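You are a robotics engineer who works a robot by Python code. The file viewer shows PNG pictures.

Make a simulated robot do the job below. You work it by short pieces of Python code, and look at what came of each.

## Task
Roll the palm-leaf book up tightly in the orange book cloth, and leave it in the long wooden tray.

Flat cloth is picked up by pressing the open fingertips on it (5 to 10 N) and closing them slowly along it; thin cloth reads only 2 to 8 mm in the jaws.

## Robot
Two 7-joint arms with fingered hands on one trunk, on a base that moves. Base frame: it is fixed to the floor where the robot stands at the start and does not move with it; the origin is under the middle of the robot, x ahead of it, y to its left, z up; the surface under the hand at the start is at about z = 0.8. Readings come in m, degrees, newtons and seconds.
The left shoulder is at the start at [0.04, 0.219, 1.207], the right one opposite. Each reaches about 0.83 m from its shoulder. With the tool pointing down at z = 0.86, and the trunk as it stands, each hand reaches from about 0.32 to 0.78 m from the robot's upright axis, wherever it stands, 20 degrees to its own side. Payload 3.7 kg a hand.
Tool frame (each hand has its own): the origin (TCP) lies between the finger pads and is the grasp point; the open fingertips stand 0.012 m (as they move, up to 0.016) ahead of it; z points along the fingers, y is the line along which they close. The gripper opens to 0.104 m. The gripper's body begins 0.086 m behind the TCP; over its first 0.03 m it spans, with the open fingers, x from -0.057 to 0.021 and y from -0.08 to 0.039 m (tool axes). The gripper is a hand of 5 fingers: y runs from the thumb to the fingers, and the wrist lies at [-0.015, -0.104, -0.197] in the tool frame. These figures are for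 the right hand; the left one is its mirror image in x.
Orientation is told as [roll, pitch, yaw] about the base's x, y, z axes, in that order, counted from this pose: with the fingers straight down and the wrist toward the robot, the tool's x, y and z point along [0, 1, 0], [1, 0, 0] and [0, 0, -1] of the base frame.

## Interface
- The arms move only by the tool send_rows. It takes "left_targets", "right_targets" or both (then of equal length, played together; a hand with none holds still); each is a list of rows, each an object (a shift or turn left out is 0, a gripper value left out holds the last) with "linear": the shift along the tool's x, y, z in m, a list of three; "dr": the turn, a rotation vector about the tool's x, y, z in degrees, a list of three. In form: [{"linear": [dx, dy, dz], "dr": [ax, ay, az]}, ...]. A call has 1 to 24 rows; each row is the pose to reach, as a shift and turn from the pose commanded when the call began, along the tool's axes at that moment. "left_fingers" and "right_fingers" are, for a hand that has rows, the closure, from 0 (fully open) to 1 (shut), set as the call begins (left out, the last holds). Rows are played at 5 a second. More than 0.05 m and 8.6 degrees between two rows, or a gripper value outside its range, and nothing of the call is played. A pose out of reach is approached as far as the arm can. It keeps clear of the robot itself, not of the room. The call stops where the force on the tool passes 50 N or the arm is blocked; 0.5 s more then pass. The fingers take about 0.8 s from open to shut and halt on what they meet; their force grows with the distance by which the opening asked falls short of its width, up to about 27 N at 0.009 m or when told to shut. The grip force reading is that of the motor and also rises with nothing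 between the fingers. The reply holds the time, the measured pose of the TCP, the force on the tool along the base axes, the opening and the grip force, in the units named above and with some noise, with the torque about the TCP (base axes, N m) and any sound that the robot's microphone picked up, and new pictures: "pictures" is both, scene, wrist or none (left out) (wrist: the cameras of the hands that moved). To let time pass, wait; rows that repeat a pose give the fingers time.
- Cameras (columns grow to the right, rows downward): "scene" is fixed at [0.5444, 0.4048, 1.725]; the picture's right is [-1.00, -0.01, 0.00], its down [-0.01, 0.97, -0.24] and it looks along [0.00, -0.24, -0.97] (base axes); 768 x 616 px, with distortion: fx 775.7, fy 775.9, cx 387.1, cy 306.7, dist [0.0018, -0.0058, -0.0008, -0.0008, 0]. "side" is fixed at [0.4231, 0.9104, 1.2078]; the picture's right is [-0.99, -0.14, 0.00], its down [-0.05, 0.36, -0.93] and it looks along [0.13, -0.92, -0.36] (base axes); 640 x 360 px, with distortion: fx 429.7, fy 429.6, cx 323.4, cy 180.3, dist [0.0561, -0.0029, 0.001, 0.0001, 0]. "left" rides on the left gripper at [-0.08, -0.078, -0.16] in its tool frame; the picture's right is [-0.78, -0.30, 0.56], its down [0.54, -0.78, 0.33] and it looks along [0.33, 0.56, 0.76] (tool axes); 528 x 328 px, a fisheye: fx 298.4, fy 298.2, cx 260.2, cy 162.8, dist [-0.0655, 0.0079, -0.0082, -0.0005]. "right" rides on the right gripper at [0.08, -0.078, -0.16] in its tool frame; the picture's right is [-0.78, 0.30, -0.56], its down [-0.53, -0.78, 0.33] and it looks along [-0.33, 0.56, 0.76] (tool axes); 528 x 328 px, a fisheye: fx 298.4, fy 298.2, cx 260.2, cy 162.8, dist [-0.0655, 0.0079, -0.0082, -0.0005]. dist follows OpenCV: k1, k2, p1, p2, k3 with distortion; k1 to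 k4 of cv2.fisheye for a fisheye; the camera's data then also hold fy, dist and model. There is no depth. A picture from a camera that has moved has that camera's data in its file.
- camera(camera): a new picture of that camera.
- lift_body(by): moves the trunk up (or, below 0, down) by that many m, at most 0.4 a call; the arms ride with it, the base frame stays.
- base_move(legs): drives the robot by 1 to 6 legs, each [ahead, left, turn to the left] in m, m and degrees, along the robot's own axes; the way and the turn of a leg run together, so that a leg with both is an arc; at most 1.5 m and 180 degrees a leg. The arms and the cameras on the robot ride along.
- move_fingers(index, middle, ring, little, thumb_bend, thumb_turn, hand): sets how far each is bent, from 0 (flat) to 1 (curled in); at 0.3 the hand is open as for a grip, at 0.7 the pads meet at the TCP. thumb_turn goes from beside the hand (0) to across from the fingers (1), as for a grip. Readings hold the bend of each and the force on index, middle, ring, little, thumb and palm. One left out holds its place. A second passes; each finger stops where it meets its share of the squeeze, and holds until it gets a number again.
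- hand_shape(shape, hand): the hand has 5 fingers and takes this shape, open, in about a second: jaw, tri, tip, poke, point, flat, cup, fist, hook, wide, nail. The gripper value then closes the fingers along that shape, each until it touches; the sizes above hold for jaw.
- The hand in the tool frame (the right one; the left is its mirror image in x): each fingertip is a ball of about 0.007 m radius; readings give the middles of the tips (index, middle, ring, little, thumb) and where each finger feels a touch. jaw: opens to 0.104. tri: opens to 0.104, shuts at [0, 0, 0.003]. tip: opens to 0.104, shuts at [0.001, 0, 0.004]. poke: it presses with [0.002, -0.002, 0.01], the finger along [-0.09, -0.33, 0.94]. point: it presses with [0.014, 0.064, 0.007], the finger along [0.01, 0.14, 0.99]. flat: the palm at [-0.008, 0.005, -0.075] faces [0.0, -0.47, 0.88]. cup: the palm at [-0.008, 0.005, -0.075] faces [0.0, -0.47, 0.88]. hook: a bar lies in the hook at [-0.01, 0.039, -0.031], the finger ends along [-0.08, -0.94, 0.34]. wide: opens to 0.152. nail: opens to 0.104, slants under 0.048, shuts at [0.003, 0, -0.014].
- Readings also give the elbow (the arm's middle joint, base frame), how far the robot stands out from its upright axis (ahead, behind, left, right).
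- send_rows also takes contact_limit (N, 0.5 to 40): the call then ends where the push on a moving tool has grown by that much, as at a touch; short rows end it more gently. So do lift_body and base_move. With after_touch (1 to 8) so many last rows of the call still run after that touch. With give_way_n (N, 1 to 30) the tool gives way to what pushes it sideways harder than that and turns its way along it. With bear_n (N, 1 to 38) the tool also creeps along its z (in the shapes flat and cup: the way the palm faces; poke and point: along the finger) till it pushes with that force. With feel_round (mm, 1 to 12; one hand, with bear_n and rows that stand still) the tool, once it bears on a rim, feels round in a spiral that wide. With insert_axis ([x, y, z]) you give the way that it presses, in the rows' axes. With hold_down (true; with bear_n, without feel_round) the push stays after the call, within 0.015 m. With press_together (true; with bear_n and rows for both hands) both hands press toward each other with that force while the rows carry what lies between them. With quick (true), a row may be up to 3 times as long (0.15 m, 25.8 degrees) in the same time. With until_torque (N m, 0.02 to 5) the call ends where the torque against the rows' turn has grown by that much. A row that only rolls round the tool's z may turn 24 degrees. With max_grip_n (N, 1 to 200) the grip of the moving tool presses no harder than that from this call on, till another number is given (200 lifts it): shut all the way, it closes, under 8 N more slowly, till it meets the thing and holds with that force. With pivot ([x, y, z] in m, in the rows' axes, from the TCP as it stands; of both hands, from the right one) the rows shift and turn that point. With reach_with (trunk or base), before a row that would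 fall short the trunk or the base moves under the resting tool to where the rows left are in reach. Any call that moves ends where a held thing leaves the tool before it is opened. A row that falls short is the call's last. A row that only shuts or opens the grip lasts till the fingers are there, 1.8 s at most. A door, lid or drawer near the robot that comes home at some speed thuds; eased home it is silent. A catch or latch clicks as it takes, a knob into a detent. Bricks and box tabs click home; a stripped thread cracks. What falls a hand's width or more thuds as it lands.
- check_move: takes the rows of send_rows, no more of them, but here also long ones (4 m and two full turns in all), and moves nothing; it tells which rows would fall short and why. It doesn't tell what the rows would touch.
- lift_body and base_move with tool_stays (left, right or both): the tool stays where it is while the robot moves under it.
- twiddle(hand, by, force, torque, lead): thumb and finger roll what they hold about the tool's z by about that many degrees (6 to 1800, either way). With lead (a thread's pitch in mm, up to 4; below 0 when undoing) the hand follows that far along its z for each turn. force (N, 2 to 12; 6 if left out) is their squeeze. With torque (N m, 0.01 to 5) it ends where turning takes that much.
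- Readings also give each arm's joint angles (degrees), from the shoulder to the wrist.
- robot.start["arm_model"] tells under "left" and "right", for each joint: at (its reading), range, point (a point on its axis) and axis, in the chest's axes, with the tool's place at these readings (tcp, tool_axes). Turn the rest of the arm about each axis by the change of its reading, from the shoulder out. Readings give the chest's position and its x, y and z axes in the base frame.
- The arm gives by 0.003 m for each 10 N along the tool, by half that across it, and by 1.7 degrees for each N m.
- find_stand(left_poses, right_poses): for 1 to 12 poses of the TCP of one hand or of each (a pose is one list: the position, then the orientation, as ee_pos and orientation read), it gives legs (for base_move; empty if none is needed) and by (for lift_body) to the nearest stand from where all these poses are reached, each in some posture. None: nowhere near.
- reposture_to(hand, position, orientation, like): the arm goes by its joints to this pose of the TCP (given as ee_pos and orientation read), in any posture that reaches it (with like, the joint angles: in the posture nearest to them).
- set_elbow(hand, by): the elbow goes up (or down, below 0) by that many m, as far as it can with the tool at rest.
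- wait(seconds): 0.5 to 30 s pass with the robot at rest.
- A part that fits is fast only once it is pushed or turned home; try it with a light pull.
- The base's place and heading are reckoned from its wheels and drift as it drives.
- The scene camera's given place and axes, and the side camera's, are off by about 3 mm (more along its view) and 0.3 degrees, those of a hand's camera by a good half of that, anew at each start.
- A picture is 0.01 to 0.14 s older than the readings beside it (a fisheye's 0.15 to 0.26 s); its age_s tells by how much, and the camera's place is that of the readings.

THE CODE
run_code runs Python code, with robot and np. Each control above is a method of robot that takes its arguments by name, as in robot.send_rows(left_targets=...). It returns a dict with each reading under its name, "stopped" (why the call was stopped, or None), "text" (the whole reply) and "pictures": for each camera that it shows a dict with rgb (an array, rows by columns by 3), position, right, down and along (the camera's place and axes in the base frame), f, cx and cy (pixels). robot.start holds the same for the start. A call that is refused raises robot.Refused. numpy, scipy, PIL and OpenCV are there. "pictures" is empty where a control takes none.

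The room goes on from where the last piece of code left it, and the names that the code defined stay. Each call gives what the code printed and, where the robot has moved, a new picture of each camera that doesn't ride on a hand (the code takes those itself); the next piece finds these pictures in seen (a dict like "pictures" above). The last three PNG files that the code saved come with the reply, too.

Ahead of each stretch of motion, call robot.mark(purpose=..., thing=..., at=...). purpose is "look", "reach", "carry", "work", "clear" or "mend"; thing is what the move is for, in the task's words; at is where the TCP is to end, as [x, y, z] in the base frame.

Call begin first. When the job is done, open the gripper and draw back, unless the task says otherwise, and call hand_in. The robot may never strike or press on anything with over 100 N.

Request:
begin()

```text
The code runs in /workdir/runs/start0.
clock: 0.0
left_ee_pos: [0.3926, 0.3901, 1.1254]
left_orientation: [-0.1, 0.2, 0.0]
left_contact_force: [0.1, 0.8, -0.2]
left_torque: [-0.01, -0.02, -0.02]
left_grip_width: 0.1037
left_grip_force: 0.0
left_shape: jaw
left_bend: [0.3, 0.3, 0.3, 0.3, 0.3, 0.97]
left_finger forces: [0.0, 0.1, 0.0, 0.0, 0.0, 0.0]
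left_fingertips: [[-0.0055, 0.0589, 0.0036], [0.0105, 0.0591, 0.0041], [0.0279, 0.0598, -0.0001], [0.0431, 0.057, -0.0186], [0.0001, -0.0595, 0.0016]]
left_joint angles: [15.5, 83.4, 14.4, 122.6, 80.9, -87.2, 30.8]
left_elbow: [0.0673, 0.5363, 1.1833]
right_ee_pos: [0.4535, 0.03, 0.9801]
right_orientation: [0.0, 0.0, 0.0]
right_contact_force: [-0.2, 1.3, -1.0]
right_torque: [-0.04, -0.01, 0.01]
right_grip_width: 0.1037
right_grip_force: 0.1
right_shape: jaw
right_bend: [0.3, 0.3, 0.3, 0.3, 0.3, 0.97]
right_finger forces: [0.0, 0.0, 0.0, 0.1, 0.0, 0.0]
right_fingertips: [[0.0064, 0.0575, 0.0026], [-0.0103, 0.0593, 0.0034], [-0.028, 0.0594, -0.0003], [-0.0428, 0.0571, -0.019], [-0.0004, -0.0598, 0.0019]]
right_joint angles: [35.4, -10.1, -39.6, 109.6, -9.6, -114.5, 35.9]
right_elbow: [0.2338, -0.1493, 0.9623]
trunk travel left (down, up): [-0.443, 0.028]
robot x, y, heading: [-0.0001, -0.0011, 0.2]
stands out: [0.528, 0.312, 0.607, 0.279]
chest position: [0.0014, 0.0035, 1.2068]
chest axes: [[1.0, 0.0, -0.0014], [0.0, 1.0, -0.0024], [0.0014, 0.0024, 1.0]]
at 0 s; pictures: scene, side
```

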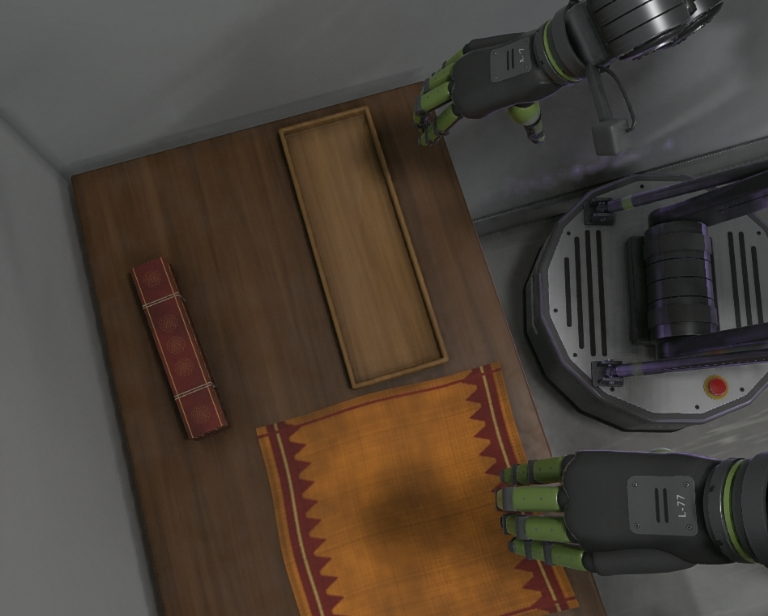

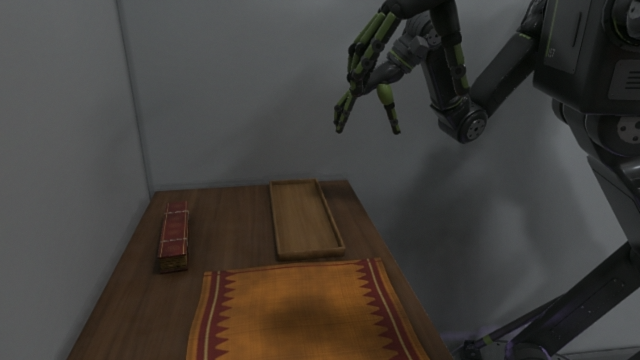

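```python
import numpy as np, cv2, json
from PIL import Image
print(robot.start.keys())
print(robot.start['text'] if 'text' in robot.start else '')
print(json.dumps(robot.start['arm_model'],default=lambda o: np.asarray(o).tolist()))
pics={}
for c in ['scene','side','left','right']:
    r=robot.camera(camera=c)
    p=r['pictures'][c]
    pics[c]=p
    print(c,{k:(v if k!='rgb' else v.shape) for k,v in p.items()})
def save(p,name,scale=2,crop=None):
    im=Image.fromarray(np.asarray(p['rgb'] if isinstance(p,dict) else p).astype(np.uint8))
    if crop: im=im.crop(crop)
    im=im.resize((int(im.width*scale),int(im.height*scale)),Image.LANCZOS)
    im.save(name)
save(pics['scene'],'scene.png',2)
save(pics['left'],'left.png',2)
save(pics['right'],'right.png',2)
```

```text
dict_keys(['stopped', 'text', 'clock', 'left_ee_pos', 'left_orientation', 'left_contact_force', 'left_torque', 'left_grip_width', 'left_grip_force', 'left_shape', 'left_bend', 'left_finger forces', 'left_fingertips', 'left_joint angles', 'left_elbow', 'right_ee_pos', 'right_orientation', 'right_contact_force', 'right_torque', 'right_grip_width', 'right_grip_force', 'right_shape', 'right_bend', 'right_finger forces', 'right_fingertips', 'right_joint angles', 'right_elbow', 'trunk travel left (down, up)', 'robot x, y, heading', 'stands out', 'chest position', 'chest axes', 'pictures', 'arm_model'])
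clock: 0.0
left_ee_pos: [0.3926, 0.3901, 1.1254]
left_orientation: [-0.1, 0.2, 0.0]
left_contact_force: [0.1, 0.8, -0.2]
left_torque: [-0.01, -0.02, -0.02]
left_grip_width: 0.1037
left_grip_force: 0.0
left_shape: jaw
left_bend: [0.3, 0.3, 0.3, 0.3, 0.3, 0.97]
left_finger forces: [0.0, 0.1, 0.0, 0.0, 0.0, 0.0]
left_fingertips: [[-0.0055, 0.0589, 0.0036], [0.0105, 0.0591, 0.0041], [0.0279, 0.0598, -0.0001], [0.0431, 0.057, -0.0186], [0.0001, -0.0595, 0.0016]]
left_joint angles: [15.5, 83.4, 14.4, 122.6, 80.9, -87.2, 30.8]
left_elbow: [0.0673, 0.5363, 1.1833]
right_ee_pos: [0.4535, 0.03, 0.9801]
right_orientation: [0.0, 0.0, 0.0]
right_contact_force: [-0.2, 1.3, -1.0]
right_torque: [-0.04, -0.01, 0.01]
right_grip_width: 0.1037
right_grip_force: 0.1
right_shape: jaw
right_bend: [0.3, 0.3, 0.3, 0.3, 0.3, 0.97]
right_finger forces: [0.0, 0.0, 0.0, 0.1, 0.0, 0.0]
right_fingertips: [[0.0064, 0.0575, 0.0026], [-0.0103, 0.0593, 0.0034], [-0.028, 0.0594, -0.0003], [-0.0428, 0.0571, -0.019], [-0.0004, -0.0598, 0.0019]]
right_joint angles: [35.4, -10.1, -39.6, 109.6, -9.6, -114.5, 35.9]
right_elbow: [0.2338, -0.1493, 0.9623]
trunk travel left (down, up): [-0.443, 0.028]
robot x, y, heading: [-0.0001, -0.0011, 0.2]
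stands out: [0.528, 0.312, 0.607, 0.279]
chest position: [0.0014, 0.0035, 1.2068]
chest axes: [[1.0, 0.0, -0.0014], [0.0, 1.0, -0.0024], [0.0014, 0.0024, 1.0]]
{"left": {"at": [15.46, 83.41, 14.41, 122.65, 80.85, -87.24, 30.79], "range": [[-66.0, 170.0], [-23.0, 147.0], [-147.0, 147.0], [2.0, 144.0], [-164.0, 164.0], [-115.0, 115.0], [-172.0, 172.0]], "point": [[0.0383, 0.1477, 0.001], [0.0383, 0.2163, 0.0012], [0.0412, 0.3108, -0.0091], [0.0654, 0.532, -0.0232], [0.1421, 0.501, 0.0251], [0.2841, 0.3988, 0.1201], [0.3173, 0.399, 0.0763]], "axis": [[0.0, -1.0, -0.0024], [0.9635, -0.0006, 0.2678], [-0.0307, -0.9937, 0.1082], [0.4974, -0.1091, -0.8606], [-0.7134, 0.513, -0.4774], [-0.4082, -0.8579, -0.3119], [-0.6033, -0.0029, 0.7975]], "slides": [false, false, false, false, false, false, false], "tcp": [0.389, 0.3845, -0.077], "tool_axes": [[0.0, 1.0, 0.0037], [1.0, 0.0, 0.0019], [0.0019, 0.0037, -1.0]]}, "right": {"at": [35.41, -10.06, -39.58, 109.6, -9.59, -114.52, 35.89], "range": [[-66.0, 170.0], [-23.0, 147.0], [-147.0, 147.0], [2.0, 144.0], [-164.0, 164.0], [-115.0, 115.0], [-172.0, 172.0]], "point": [[0.0383, -0.1535, 0.0003], [0.0383, -0.222, 0.0001], [0.0927, -0.2052, -0.0761], [0.2309, -0.1535, -0.2433], [0.2772, -0.0963, -0.1819], [0.3446, 0.0094, -0.0272], [0.3777, 0.0095, -0.0711]], "axis": [[0.0, -1.0, -0.0024], [-0.8142, 0.0014, -0.5806], [0.5717, 0.1765, -0.8013], [0.5969, -0.7595, 0.2586], [0.3385, 0.5306, 0.7771], [0.4674, -0.8116, 0.3506], [0.6026, 0.0023, -0.798]], "slides": [false, false, false, false, false, false, false], "tcp": [0.4492, 0.025, -0.2243], "tool_axes": [[0.0006, 1.0, 0.0033], [1.0, -0.0006, 0.001], [0.001, 0.0033, -1.0]]}}
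scene {'position': array([0.5444, 0.4048, 1.725 ]), 'right': array([-0.9999, -0.0143,  0.    ]), 'down': array([-0.0139,  0.9713, -0.2373]), 'along': array([ 0.0034, -0.2372, -0.9714]), 'f': 775.7, 'cx': 387.1, 'cy': 306.7, 'fy': 775.9, 'dist': array([ 0.0018, -0.0058, -0.0008, -0.0008,  0.    ]), 'model': 'radial', 'age_s': 0.043, 'rgb': (616, 768, 3)}
side {'position': array([0.4231, 0.9104, 1.2078]), 'right': array([-0.9897, -0.1429,  0.    ]), 'down': array([-0.0521,  0.3606, -0.9313]), 'along': array([ 0.1331, -0.9217, -0.3644]), 'f': 429.7, 'cx': 323.4, 'cy': 180.3, 'fy': 429.6, 'dist': array([ 0.0561, -0.0029,  0.001 ,  0.0001,  0.    ]), 'model': 'radial', 'age_s': 0.033, 'rgb': (360, 640, 3)}
left {'position': array([0.3152, 0.3094, 1.2852]), 'right': array([-0.2964, -0.7769, -0.5555]), 'down': array([-0.7766,  0.5346, -0.3333]), 'along': array([ 0.5559,  0.3327, -0.7618]), 'f': 298.4, 'cx': 260.2, 'cy': 162.8, 'fy': 298.2, 'dist': array([-0.0655,  0.0079, -0.0082, -0.0005]), 'model': 'fisheye', 'age_s': 0.187, 'rgb': (328, 528, 3)}
right {'position': array([0.374 , 0.1114, 1.1398]), 'right': array([ 0.2971, -0.7753,  0.5574]), 'down': array([-0.7773, -0.5354, -0.3304]), 'along': array([ 0.5545, -0.3351, -0.7616]), 'f': 298.4, 'cx': 260.2, 'cy': 162.8, 'fy': 298.2, 'dist': array([-0.0655,  0.0079, -0.0082, -0.0005]), 'model': 'fisheye', 'age_s': 0.18, 'rgb': (328, 528, 3)}
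at 0 s; pictures: scene.png, left.png, right.png
```

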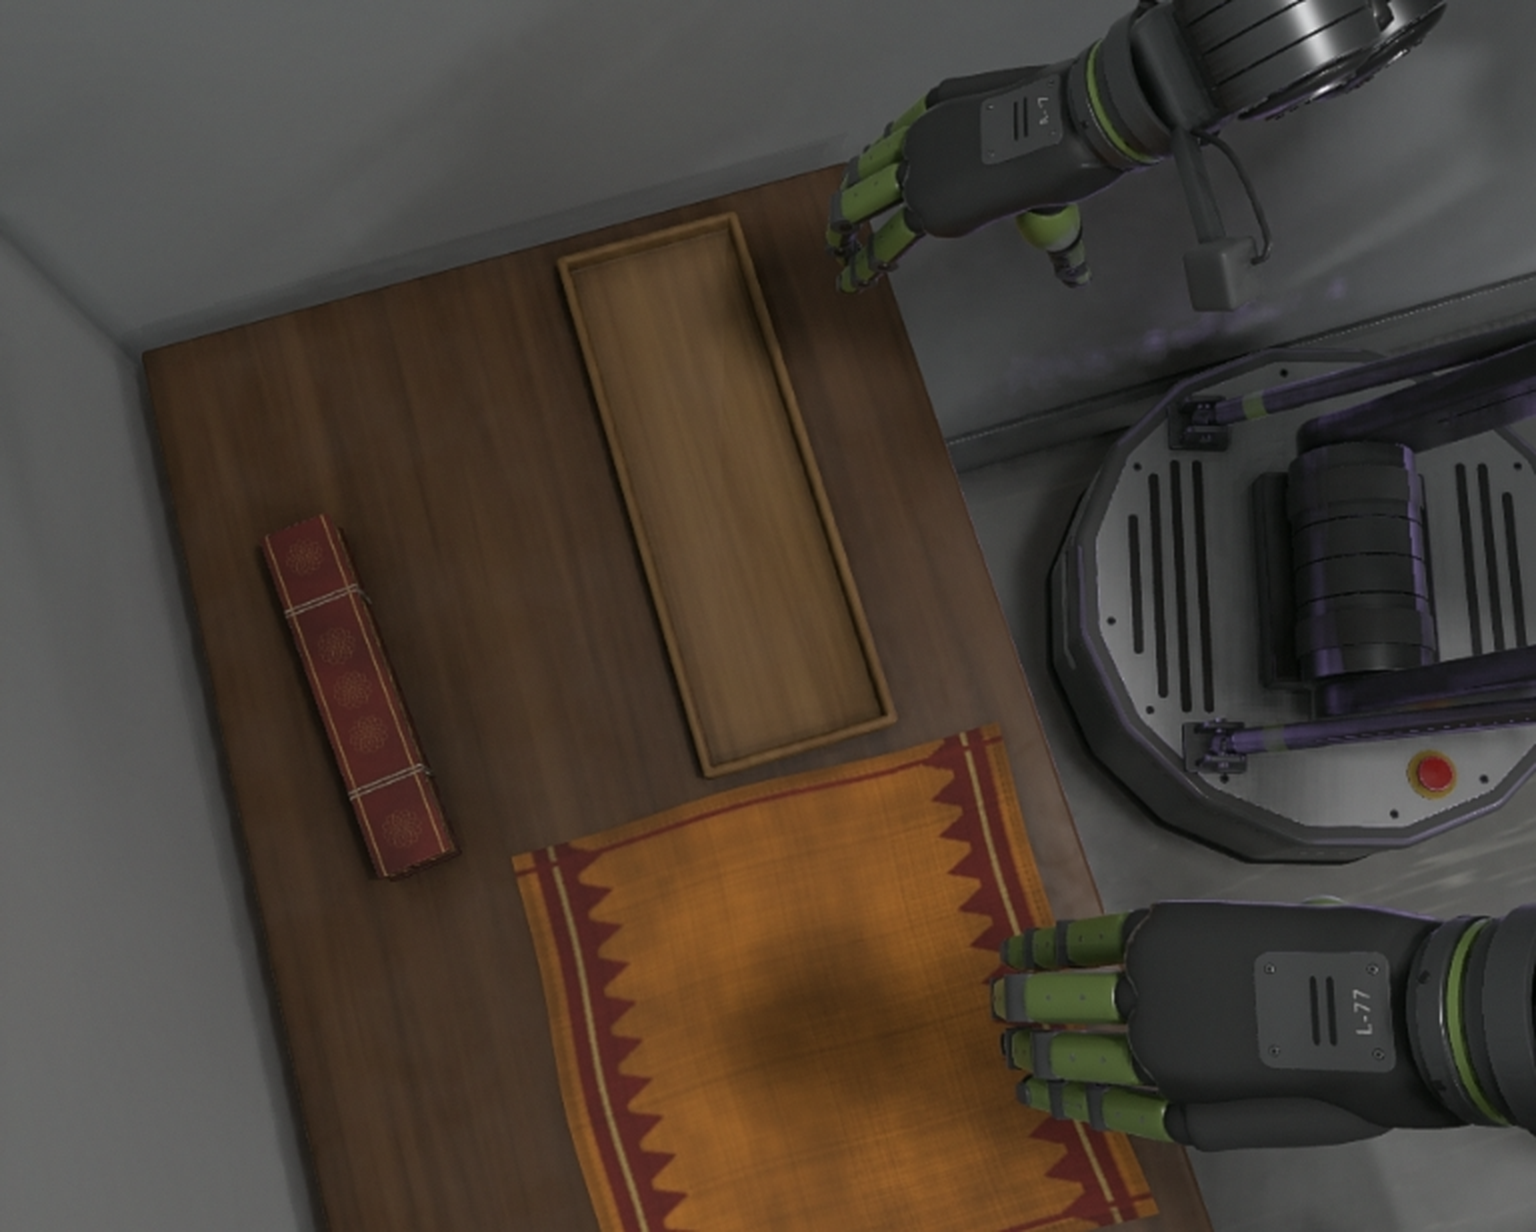

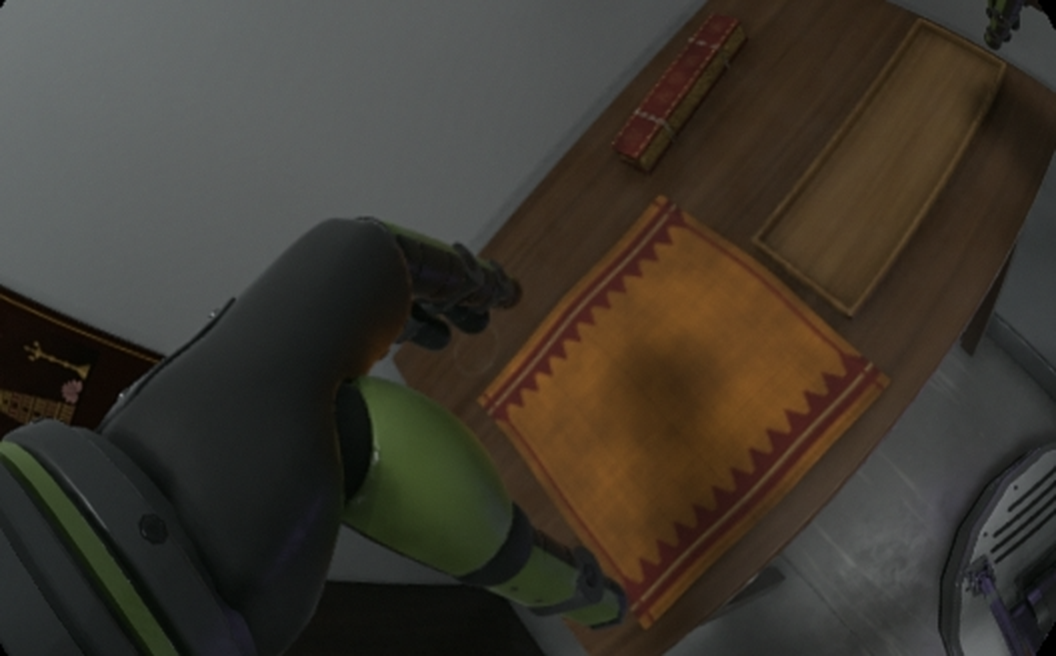

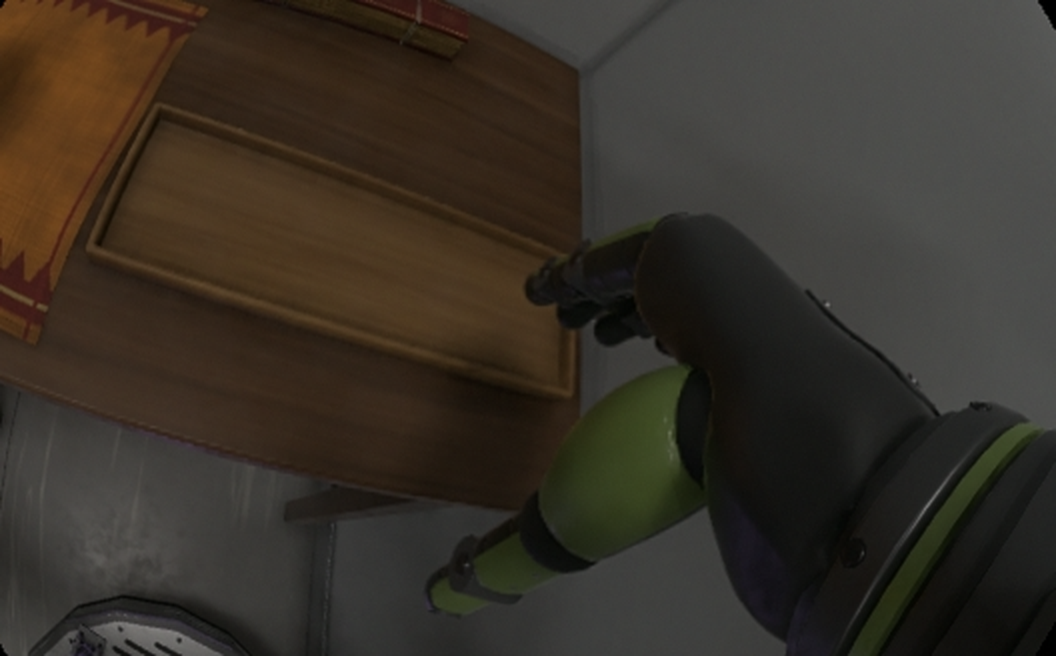

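```python
def KD(p):
    K=np.array([[p['f'],0,p['cx']],[0,p.get('fy',p['f']),p['cy']],[0,0,1.]])
    return K,np.asarray(p['dist'],float)
def ray(p,uv):
    K,D=KD(p)
    a=np.array(uv,float).reshape(1,1,2)
    if p['model']=='fisheye': n=cv2.fisheye.undistortPoints(a,K,D.reshape(4,1))[0,0]
    else: n=cv2.undistortPoints(a,K,D)[0,0]
    d=n[0]*np.asarray(p['right'])+n[1]*np.asarray(p['down'])+np.asarray(p['along'])
    return np.asarray(p['position'],float),d/np.linalg.norm(d)
def onz(p,uv,z):
    o,d=ray(p,uv); return o+d*(z-o[2])/d[2]
def proj(p,P):
    P=np.atleast_2d(np.asarray(P,float))-np.asarray(p['position'])
    C=np.stack([P@np.asarray(p['right']),P@np.asarray(p['down']),P@np.asarray(p['along'])],1)
    K,D=KD(p)
    if p['model']=='fisheye': uv,_=cv2.fisheye.projectPoints(C.reshape(-1,1,3),np.zeros(3),np.zeros(3),K,D.reshape(4,1))
    else: uv,_=cv2.projectPoints(C.reshape(-1,1,3),np.zeros(3),np.zeros(3),K,D)
    return uv.reshape(-1,2)
def tri(*obs):
    A=np.zeros((3,3));b=np.zeros(3);rs=[]
    for p,uv in obs:
        o,d=ray(p,uv);M=np.eye(3)-np.outer(d,d);A+=M;b+=M@o;rs.append((o,d))
    X=np.linalg.solve(A,b)
    return X,[round(float(np.linalg.norm(np.cross(X-o,d))),4) for o,d in rs]
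from PIL import ImageDraw
def zoom(p,box,scale,name,gamma=0.7,grid=10,pts=None):
    rgb=np.asarray(p['rgb'] if isinstance(p,dict) else p).astype(float)/255
    rgb=(np.clip(rgb,0,1)**gamma*255).astype(np.uint8)
    im=Image.fromarray(rgb).crop(box)
    im=im.resize((int(im.width*scale),int(im.height*scale)),Image.BICUBIC)
    d=ImageDraw.Draw(im)
    if grid:
        for u in range((box[0]//grid+1)*grid,box[2],grid):
            x=(u-box[0]+0.5)*scale; d.line([(x,0),(x,8)],fill=(0,255,255)); 
            if u%(2*grid)==0: d.text((x+2,8),str(u),fill=(0,255,255))
        for v in range((box[1]//grid+1)*grid,box[3],grid):
            y=(v-box[1]+0.5)*scale; d.line([(0,y),(8,y)],fill=(0,255,255)); 
            if v%(2*grid)==0: d.text((10,y-5),str(v),fill=(0,255,255))
    if pts is not None:
        for u,v in pts:
            x=(u-box[0]+0.5)*scale;y=(v-box[1]+0.5)*scale
            d.ellipse([x-2,y-2,x+2,y+2],fill=(0,255,0))
    if name: im.save(name)
    return im
zoom(pics['scene'],(110,240,290,460),5,'a.png')
zoom(pics['side'],(130,165,450,360),4,'b.png')
zoom(pics['left'],(220,0,528,328),3.5,'c.png')
```

```text
at 0 s; pictures: a.png, b.png, c.png
```

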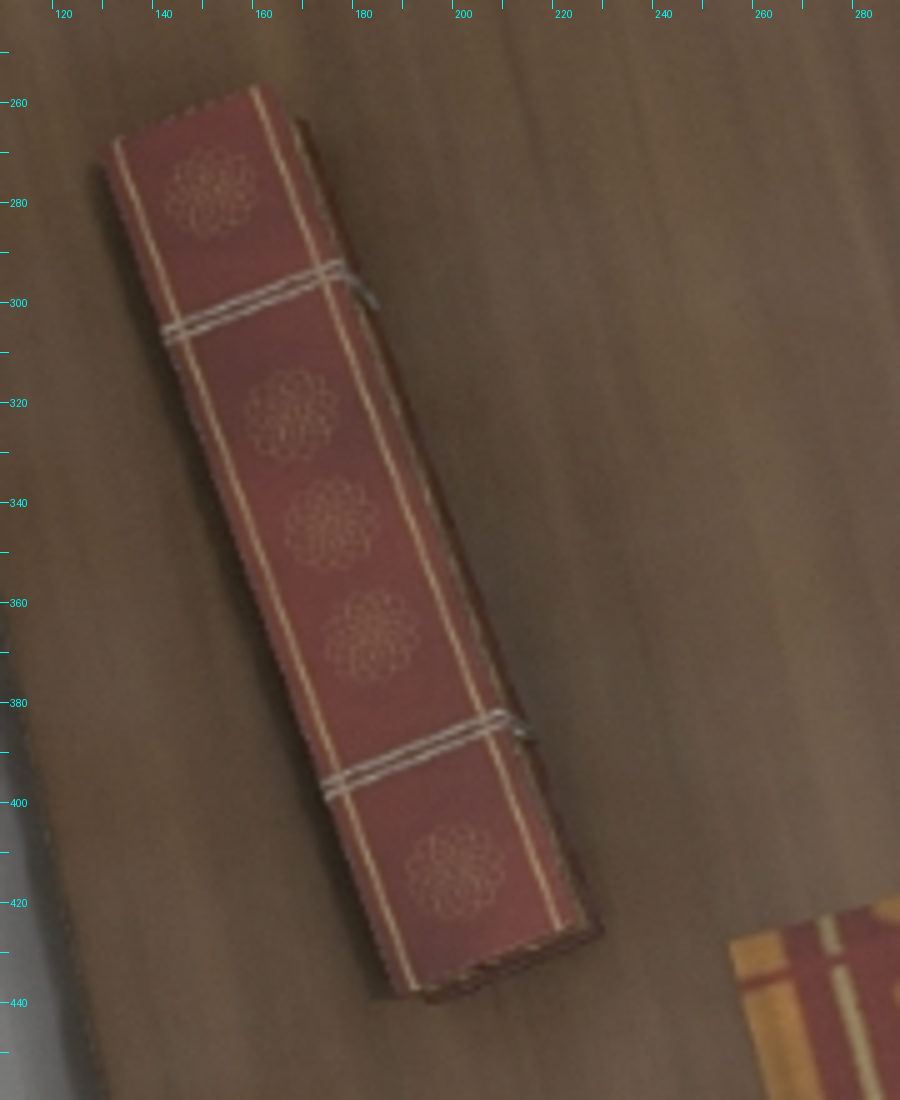

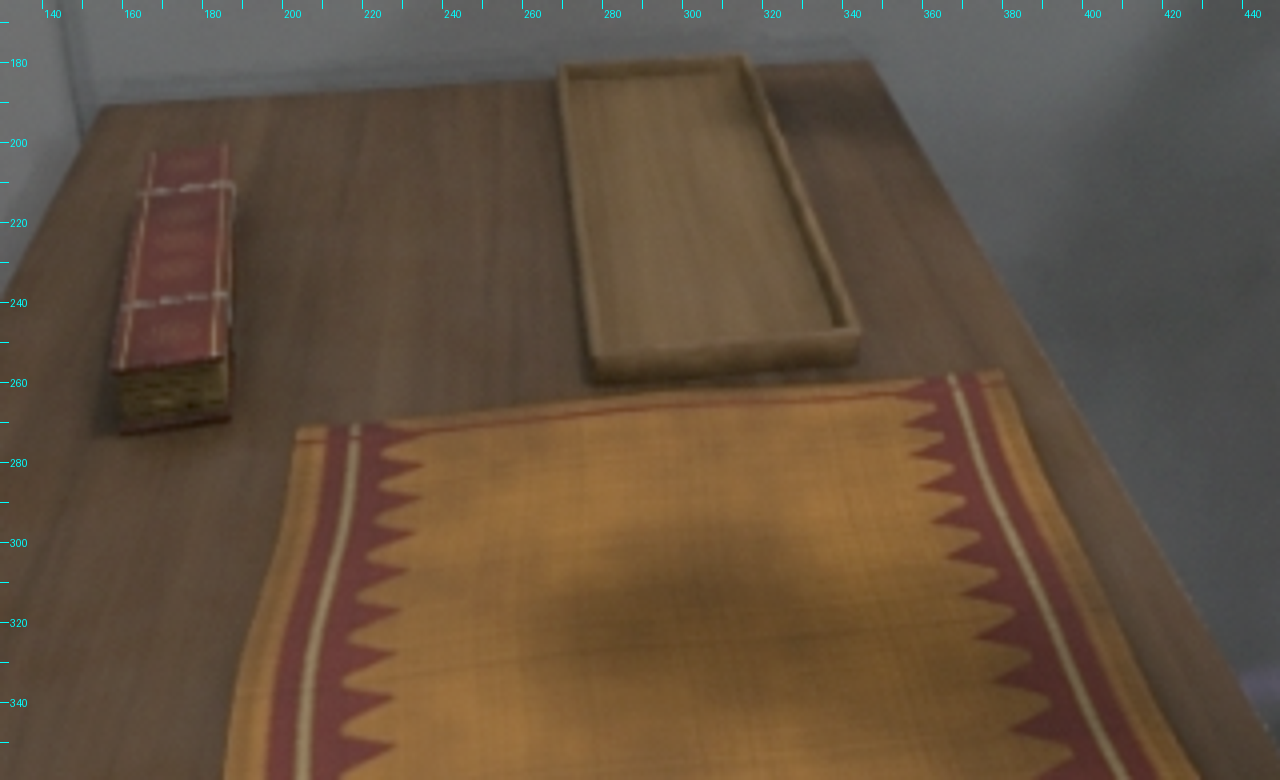

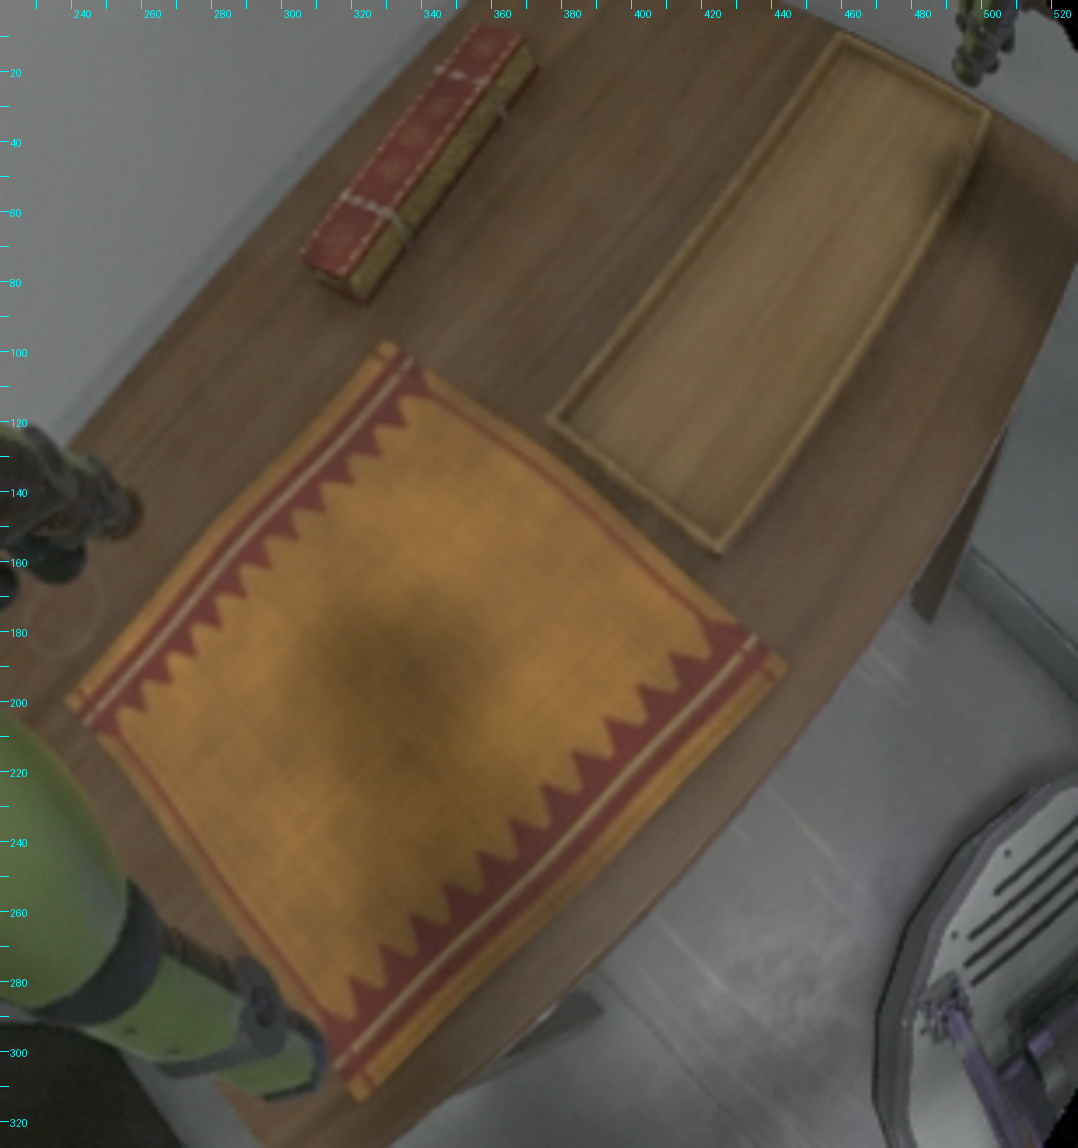

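```python
np.set_printoptions(precision=4,suppress=True)
S,D,L,R=pics['scene'],pics['side'],pics['left'],pics['right']
def show(n,*o): 
    X,e=tri(*o);print(n,X,e);return X
show('cloth far right',(S,(255.6,427.8)),(D,(203.5,271)),(L,(330.3,97)),(R,(103.5,4)))
show('cloth near right',(S,(499,362.5)),(D,(380,257)),(L,(444.5,190)),(R,(18,172)))
show('cloth near left',(S,(578.5,606.5)),(L,(322.5,314.5)))
show('table far right',(S,(70.5,176.5)),(D,(155,190.5)),(R,(289.5,35)))
show('tray rim far left',(S,(352.5,388.5)),(D,(276.5,252)),(L,(375.5,119.5)),(R,(78,51)))
show('tray rim near left',(S,(448,360)),(D,(344.5,246.5)),(L,(425,158)),(R,(43,125)))
show('tray rim far right',(S,(277.5,129.5)),(D,(269,180.5)),(L,(459,8)))
show('tray rim near right',(S,(367.5,105.5)),(D,(315.5,178)),(L,(503,31.5)),(R,(286.5,198.5)))
show('book top far left',(S,(188.5,438.5)),(D,(157.5,257)),(L,(305.5,72)))
show('book top near left',(S,(224.5,425)),(D,(186,253.5)),(L,(318,79)))
show('book top far right',(S,(130,268.5)),(D,(165.5,202.5)),(L,(356,6)))
show('book top near right',(S,(163,256)),(D,(187,200.3)),(L,(368.5,10)))
show('book bot near left',(S,(230.5,426)),(D,(187,269.5)),(L,(323.5,86.5)))
show('book bot far left',(S,(195,440.5)),(D,(159.5,273)))
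```

```text
cloth far right [0.7054 0.3252 0.8012] [0.0057, 0.0051, 0.0045, 0.0005]
cloth near right [0.416  0.2401 0.8016] [0.0076, 0.0025, 0.0038, 0.0028]
cloth near left [0.3279 0.5212 0.7886] [0.0037, 0.0037]
table far right [0.9593 0.011  0.8012] [0.0051, 0.0053, 0.0037]
tray rim far left [0.5912 0.2772 0.8174] [0.0069, 0.0059, 0.0043, 0.0018]
tray rim near left [0.4779 0.2415 0.8176] [0.0066, 0.0041, 0.0034, 0.0022]
tray rim far right [ 0.6931 -0.0502  0.8211] [0.0051, 0.0045, 0.006]
tray rim near right [ 0.5807 -0.0861  0.8204] [0.0063, 0.0064, 0.0053, 0.0013]
book top far left [0.7757 0.3392 0.8317] [0.0067, 0.004, 0.0065]
book top near left [0.7348 0.3246 0.8335] [0.0055, 0.0029, 0.0054]
book top far right [0.8606 0.1406 0.8349] [0.0063, 0.0061, 0.0062]
book top near right [0.8213 0.1269 0.837 ] [0.005, 0.005, 0.0042]
book bot near left [0.7355 0.3243 0.803 ] [0.0059, 0.004, 0.005]
book bot far left [0.7729 0.3461 0.8064] [0.0032, 0.0032]
at 0 s; pictures: none, as the robot has not moved
```

```python
from scipy.optimize import least_squares
from scipy.spatial.transform import Rotation as Rot
obs={
'cFR':{'S':(255.6,427.8),'D':(203.5,271),'L':(330.3,97),'R':(103.5,4)},
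'cNR':{'S':(499,362.5),'D':(380,257),'L':(444.5,190),'R':(18,172)},
'cNL':{'S':(578.5,606.5),'L':(322.5,314.5)},
'tFR':{'S':(70.5,176.5),'D':(155,190.5),'R':(289.5,35)},
'rFL':{'S':(352.5,388.5),'D':(276.5,252),'L':(375.5,119.5),'R':(78,51)},
'rNL':{'S':(448,360),'D':(344.5,246.5),'L':(425,158),'R':(43,125)},
'rFR':{'S':(277.5,129.5),'D':(269,180.5),'L':(459,8)},
'rNR':{'S':(367.5,105.5),'D':(315.5,178),'L':(503,31.5),'R':(286.5,198.5)},
'bFL':{'S':(188.5,438.5),'D':(157.5,257),'L':(305.5,72)},
'bNL':{'S':(224.5,425),'D':(186,253.5),'L':(318,79)},
'bFR':{'S':(130,268.5),'D':(165.5,202.5),'L':(356,6)},
'bNR':{'S':(163,256),'D':(187,200.3),'L':(368.5,10),'R':(234,8)},
'bbNL':{'S':(230.5,426),'D':(187,269.5),'L':(323.5,86.5)},
}
del obs['bNR']['R']
cams={'S':S,'D':D,'L':L,'R':R}
def adj(p,x):
    q=dict(p);Rm=Rot.from_rotvec(x[3:6]).as_matrix()
    q['position']=np.asarray(p['position'])+x[:3]
    for k in('right','down','along'): q[k]=Rm@np.asarray(p[k])
    return q
names=list(obs);X0=np.array([tri(*[(cams[c],uv) for c,uv in obs[n].items()])[0] for n in names])
sig={'S':(0.0035,0.3),'D':(0.0035,0.3),'L':(0.002,0.3),'R':(0.002,0.3)}
def res(x):
    r=[];cs={}
    for i,c in enumerate('SDLR'):
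        cs[c]=adj(cams[c],x[6*i:6*i+6]); r+=list(x[6*i:6*i+3]/sig[c][0])+list(x[6*i+3:6*i+6]/np.radians(sig[c][1]))
    X=x[24:].reshape(-1,3)
    for n,P in zip(names,X):
        for c,uv in obs[n].items(): r+=list((proj(cs[c],P)[0]-uv)/0.6)
    zs=[X[names.index(k)][2] for k in('cFR','cNR','cNL','tFR')]
    r+=list((np.array(zs)-np.mean(zs))/0.001)
    return np.array(r)
sol=least_squares(res,np.r_[np.zeros(24),X0.ravel()])
print(sol.cost,len(sol.fun))
corr={c:sol.x[6*i:6*i+6] for i,c in enumerate('SDLR')}
for c in corr: print(c,corr[c][:3],np.degrees(corr[c][3:]))
P=dict(zip(names,sol.x[24:].reshape(-1,3)))
for n in P: print(n,P[n])
S2,D2,L2,R2=[adj(cams[c],corr[c]) for c in 'SDLR']
zt=np.mean([P[k][2] for k in('cFR','cNR','cNL','tFR')]);print(zt)
print('cloth FL',onz(L2,(238,200),zt))
print('table near edge',onz(S2,(440,140),zt),onz(S2,(550,452),zt),onz(S2,(606,615),zt),'table NR',onz(D2,(347,179.5),zt))
print('far edge',onz(S2,(162,610),zt),onz(L2,(196,178),zt), 'left edge',onz(L2,(281,309),zt))
for a,b in[('bFL','bNL'),('bFR','bNR'),('bFL','bFR'),('bNL','bNR'),('cFR','cNR'),('cNR','cNL'),('rFL','rNL'),('rFL','rFR'),('rNL','rNR')]:
    v=P[a]-P[b];print(a,b,np.linalg.norm(v[:2]),np.degrees(np.arctan2(v[1],v[0])))
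```

```text
21.821243511376412 114
S [ 0.0013 -0.0022  0.003 ] [-0.208  -0.1941  0.1806]
D [-0.0021 -0.0014 -0.0024] [ 0.05   -0.0658 -0.1278]
L [ 0.0011  0.0012 -0.0012] [0.1668 0.0846 0.0991]
R [-0.0008 -0.0001  0.001 ] [ 0.0453  0.0364 -0.1481]
cFR [0.7065 0.3238 0.7996]
cNR [0.4164 0.2393 0.7995]
cNL [0.3309 0.5164 0.7992]
tFR [0.9631 0.006  0.7991]
rFL [0.5919 0.2764 0.8158]
rNL [0.4786 0.2405 0.8156]
rFR [ 0.697  -0.056   0.8154]
rNR [ 0.5831 -0.0918  0.815 ]
bFL [0.7771 0.3384 0.8299]
bNL [0.7364 0.3229 0.831 ]
bFR [0.8634 0.1381 0.832 ]
bNR [0.8244 0.1228 0.8333]
bbNL [0.7368 0.3221 0.8   ]
0.799380294194571
cloth FL [0.6208 0.6042 0.7994]
table near edge [ 0.4878 -0.0524  0.7994] [0.3577 0.3455 0.7994] [0.3007 0.5249 0.7994] table NR [ 0.5073 -0.1303  0.7994]
far edge [0.7998 0.5282 0.7994] [0.7434 0.7047 0.7994] left edge [0.369  0.5896 0.7994]
bFL bNL 0.043488722687351745 20.766985827599942
bFR bNR 0.04183454246011289 21.45237002172978
bFL bFR 0.218113969375369 113.3058649955786
bNL bNR 0.21869340793009107 113.73380021348905
cFR cNR 0.3021747205710874 16.24315776848819
cNR cNL 0.28994674650552504 -72.85271751605387
rFL rNL 0.11882384224781063 17.565599050375038
rFL rFR 0.3486116504276085 107.55260446565053
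rNL rNR 0.34831564056181563 107.45367662401694
at 0 s; pictures: none, as the robot has not moved
```

```python
TH=np.radians(17.5);U=np.array([np.cos(TH),np.sin(TH),0]);V=np.array([-np.sin(TH),np.cos(TH),0]);Z=np.array([0,0,1.])
def T(p): p=np.asarray(p);return np.array([p@U,p@V,p[2]])
def W(u,v,z): return u*U+v*V+z*Z
ZT=0.7995
def top(p,z,ur,vr,res=0.0006,name=None,gamma=0.7,step=0.05):
    us=np.arange(ur[1],ur[0],-res);vs=np.arange(vr[1],vr[0],-res)
    vv,uu=np.meshgrid(vs,us)
    PP=uu[...,None]*U+vv[...,None]*V+z*Z
    uv=proj(p,PP.reshape(-1,3)).reshape(len(us),len(vs),2).astype(np.float32)
    front=((PP-p['position'])@p['along'])>0.01
    im=cv2.remap(np.asarray(p['rgb']),uv[...,0],uv[...,1],cv2.INTER_CUBIC)*front[...,None]
    im=Image.fromarray(((im/255.)**gamma*255).astype(np.uint8));d=ImageDraw.Draw(im,'RGBA')
    for u in np.arange(np.ceil(ur[0]/step)*step,ur[1],step):
        y=(ur[1]-u)/res;d.line([(0,y),(im.width,y)],fill=(0,255,255,70));d.text((2,y),'%.2f'%u,fill=(0,255,255,255))
    for v in np.arange(np.ceil(vr[0]/step)*step,vr[1],step):
        x=(vr[1]-v)/res;d.line([(x,0),(x,im.height)],fill=(0,255,255,70));d.text((x+2,2),'%.2f'%v,fill=(0,255,255,255))
    if name: im.save(name)
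    return im
top(S2,ZT,(0.42,0.95),(-0.32,0.48),0.0006,'a.png')
top(L2,ZT,(0.42,0.95),(-0.32,0.48),0.0006,'b.png')
for n in P: print(n,T(P[n]))
print('right wall foot',T(onz(S2,(480,238),0)),T(onz(S2,(600,196),0)),T(onz(R2,(156,300),0)))
print('room corner',T(tri((S2,(5,112)),(D2,(122,40)))[0]))
for uv in [(165,291),(245,294),(268,325)]:
    print('dark thing',[T(onz(L2,uv,z)) for z in (0,0.4,0.8)])
print('base front',[T(onz(S2,(526,300),z)) for z in (0.05,0.15,0.25)])
zoom(L,(0,100,330,328),3.5,'c.png',gamma=0.45)
```

```text
cFR [0.7712 0.0964 0.7996]
cNR [0.4691 0.103  0.7995]
cNL [0.4709 0.3929 0.7992]
tFR [ 0.9204 -0.2839  0.7991]
rFL [0.6476 0.0856 0.8158]
rNL [0.5288 0.0855 0.8156]
rFR [ 0.6479 -0.263   0.8154]
rNR [ 0.5285 -0.2629  0.815 ]
bFL [0.8429 0.089  0.8299]
bNL [0.7994 0.0866 0.831 ]
bFR [ 0.8649 -0.128   0.832 ]
bNR [ 0.8232 -0.1308  0.8333]
bbNL [0.7996 0.0856 0.8   ]
right wall foot [ 0.2692 -0.2899  0.    ] [-0.037  -0.3084  0.    ] [ 0.3154 -0.297   0.    ]
room corner [ 0.8814 -0.1636  1.1479]
dark thing [array([1.3433, 1.5396, 0.    ]), array([1.0479, 1.1227, 0.4   ]), array([0.7525, 0.7057, 0.8   ])]
dark thing [array([0.944 , 0.9888, 0.    ]), array([0.773 , 0.7434, 0.4   ]), array([0.602 , 0.4981, 0.8   ])]
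dark thing [array([0.7264, 0.9785, 0.    ]), array([0.6232, 0.7363, 0.4   ]), array([0.52  , 0.4942, 0.8   ])]
base front [array([ 0.2269, -0.1073,  0.05  ]), array([ 0.2516, -0.0878,  0.15  ]), array([ 0.2763, -0.0683,  0.25  ])]
at 0 s; pictures: a.png, b.png, c.png
```

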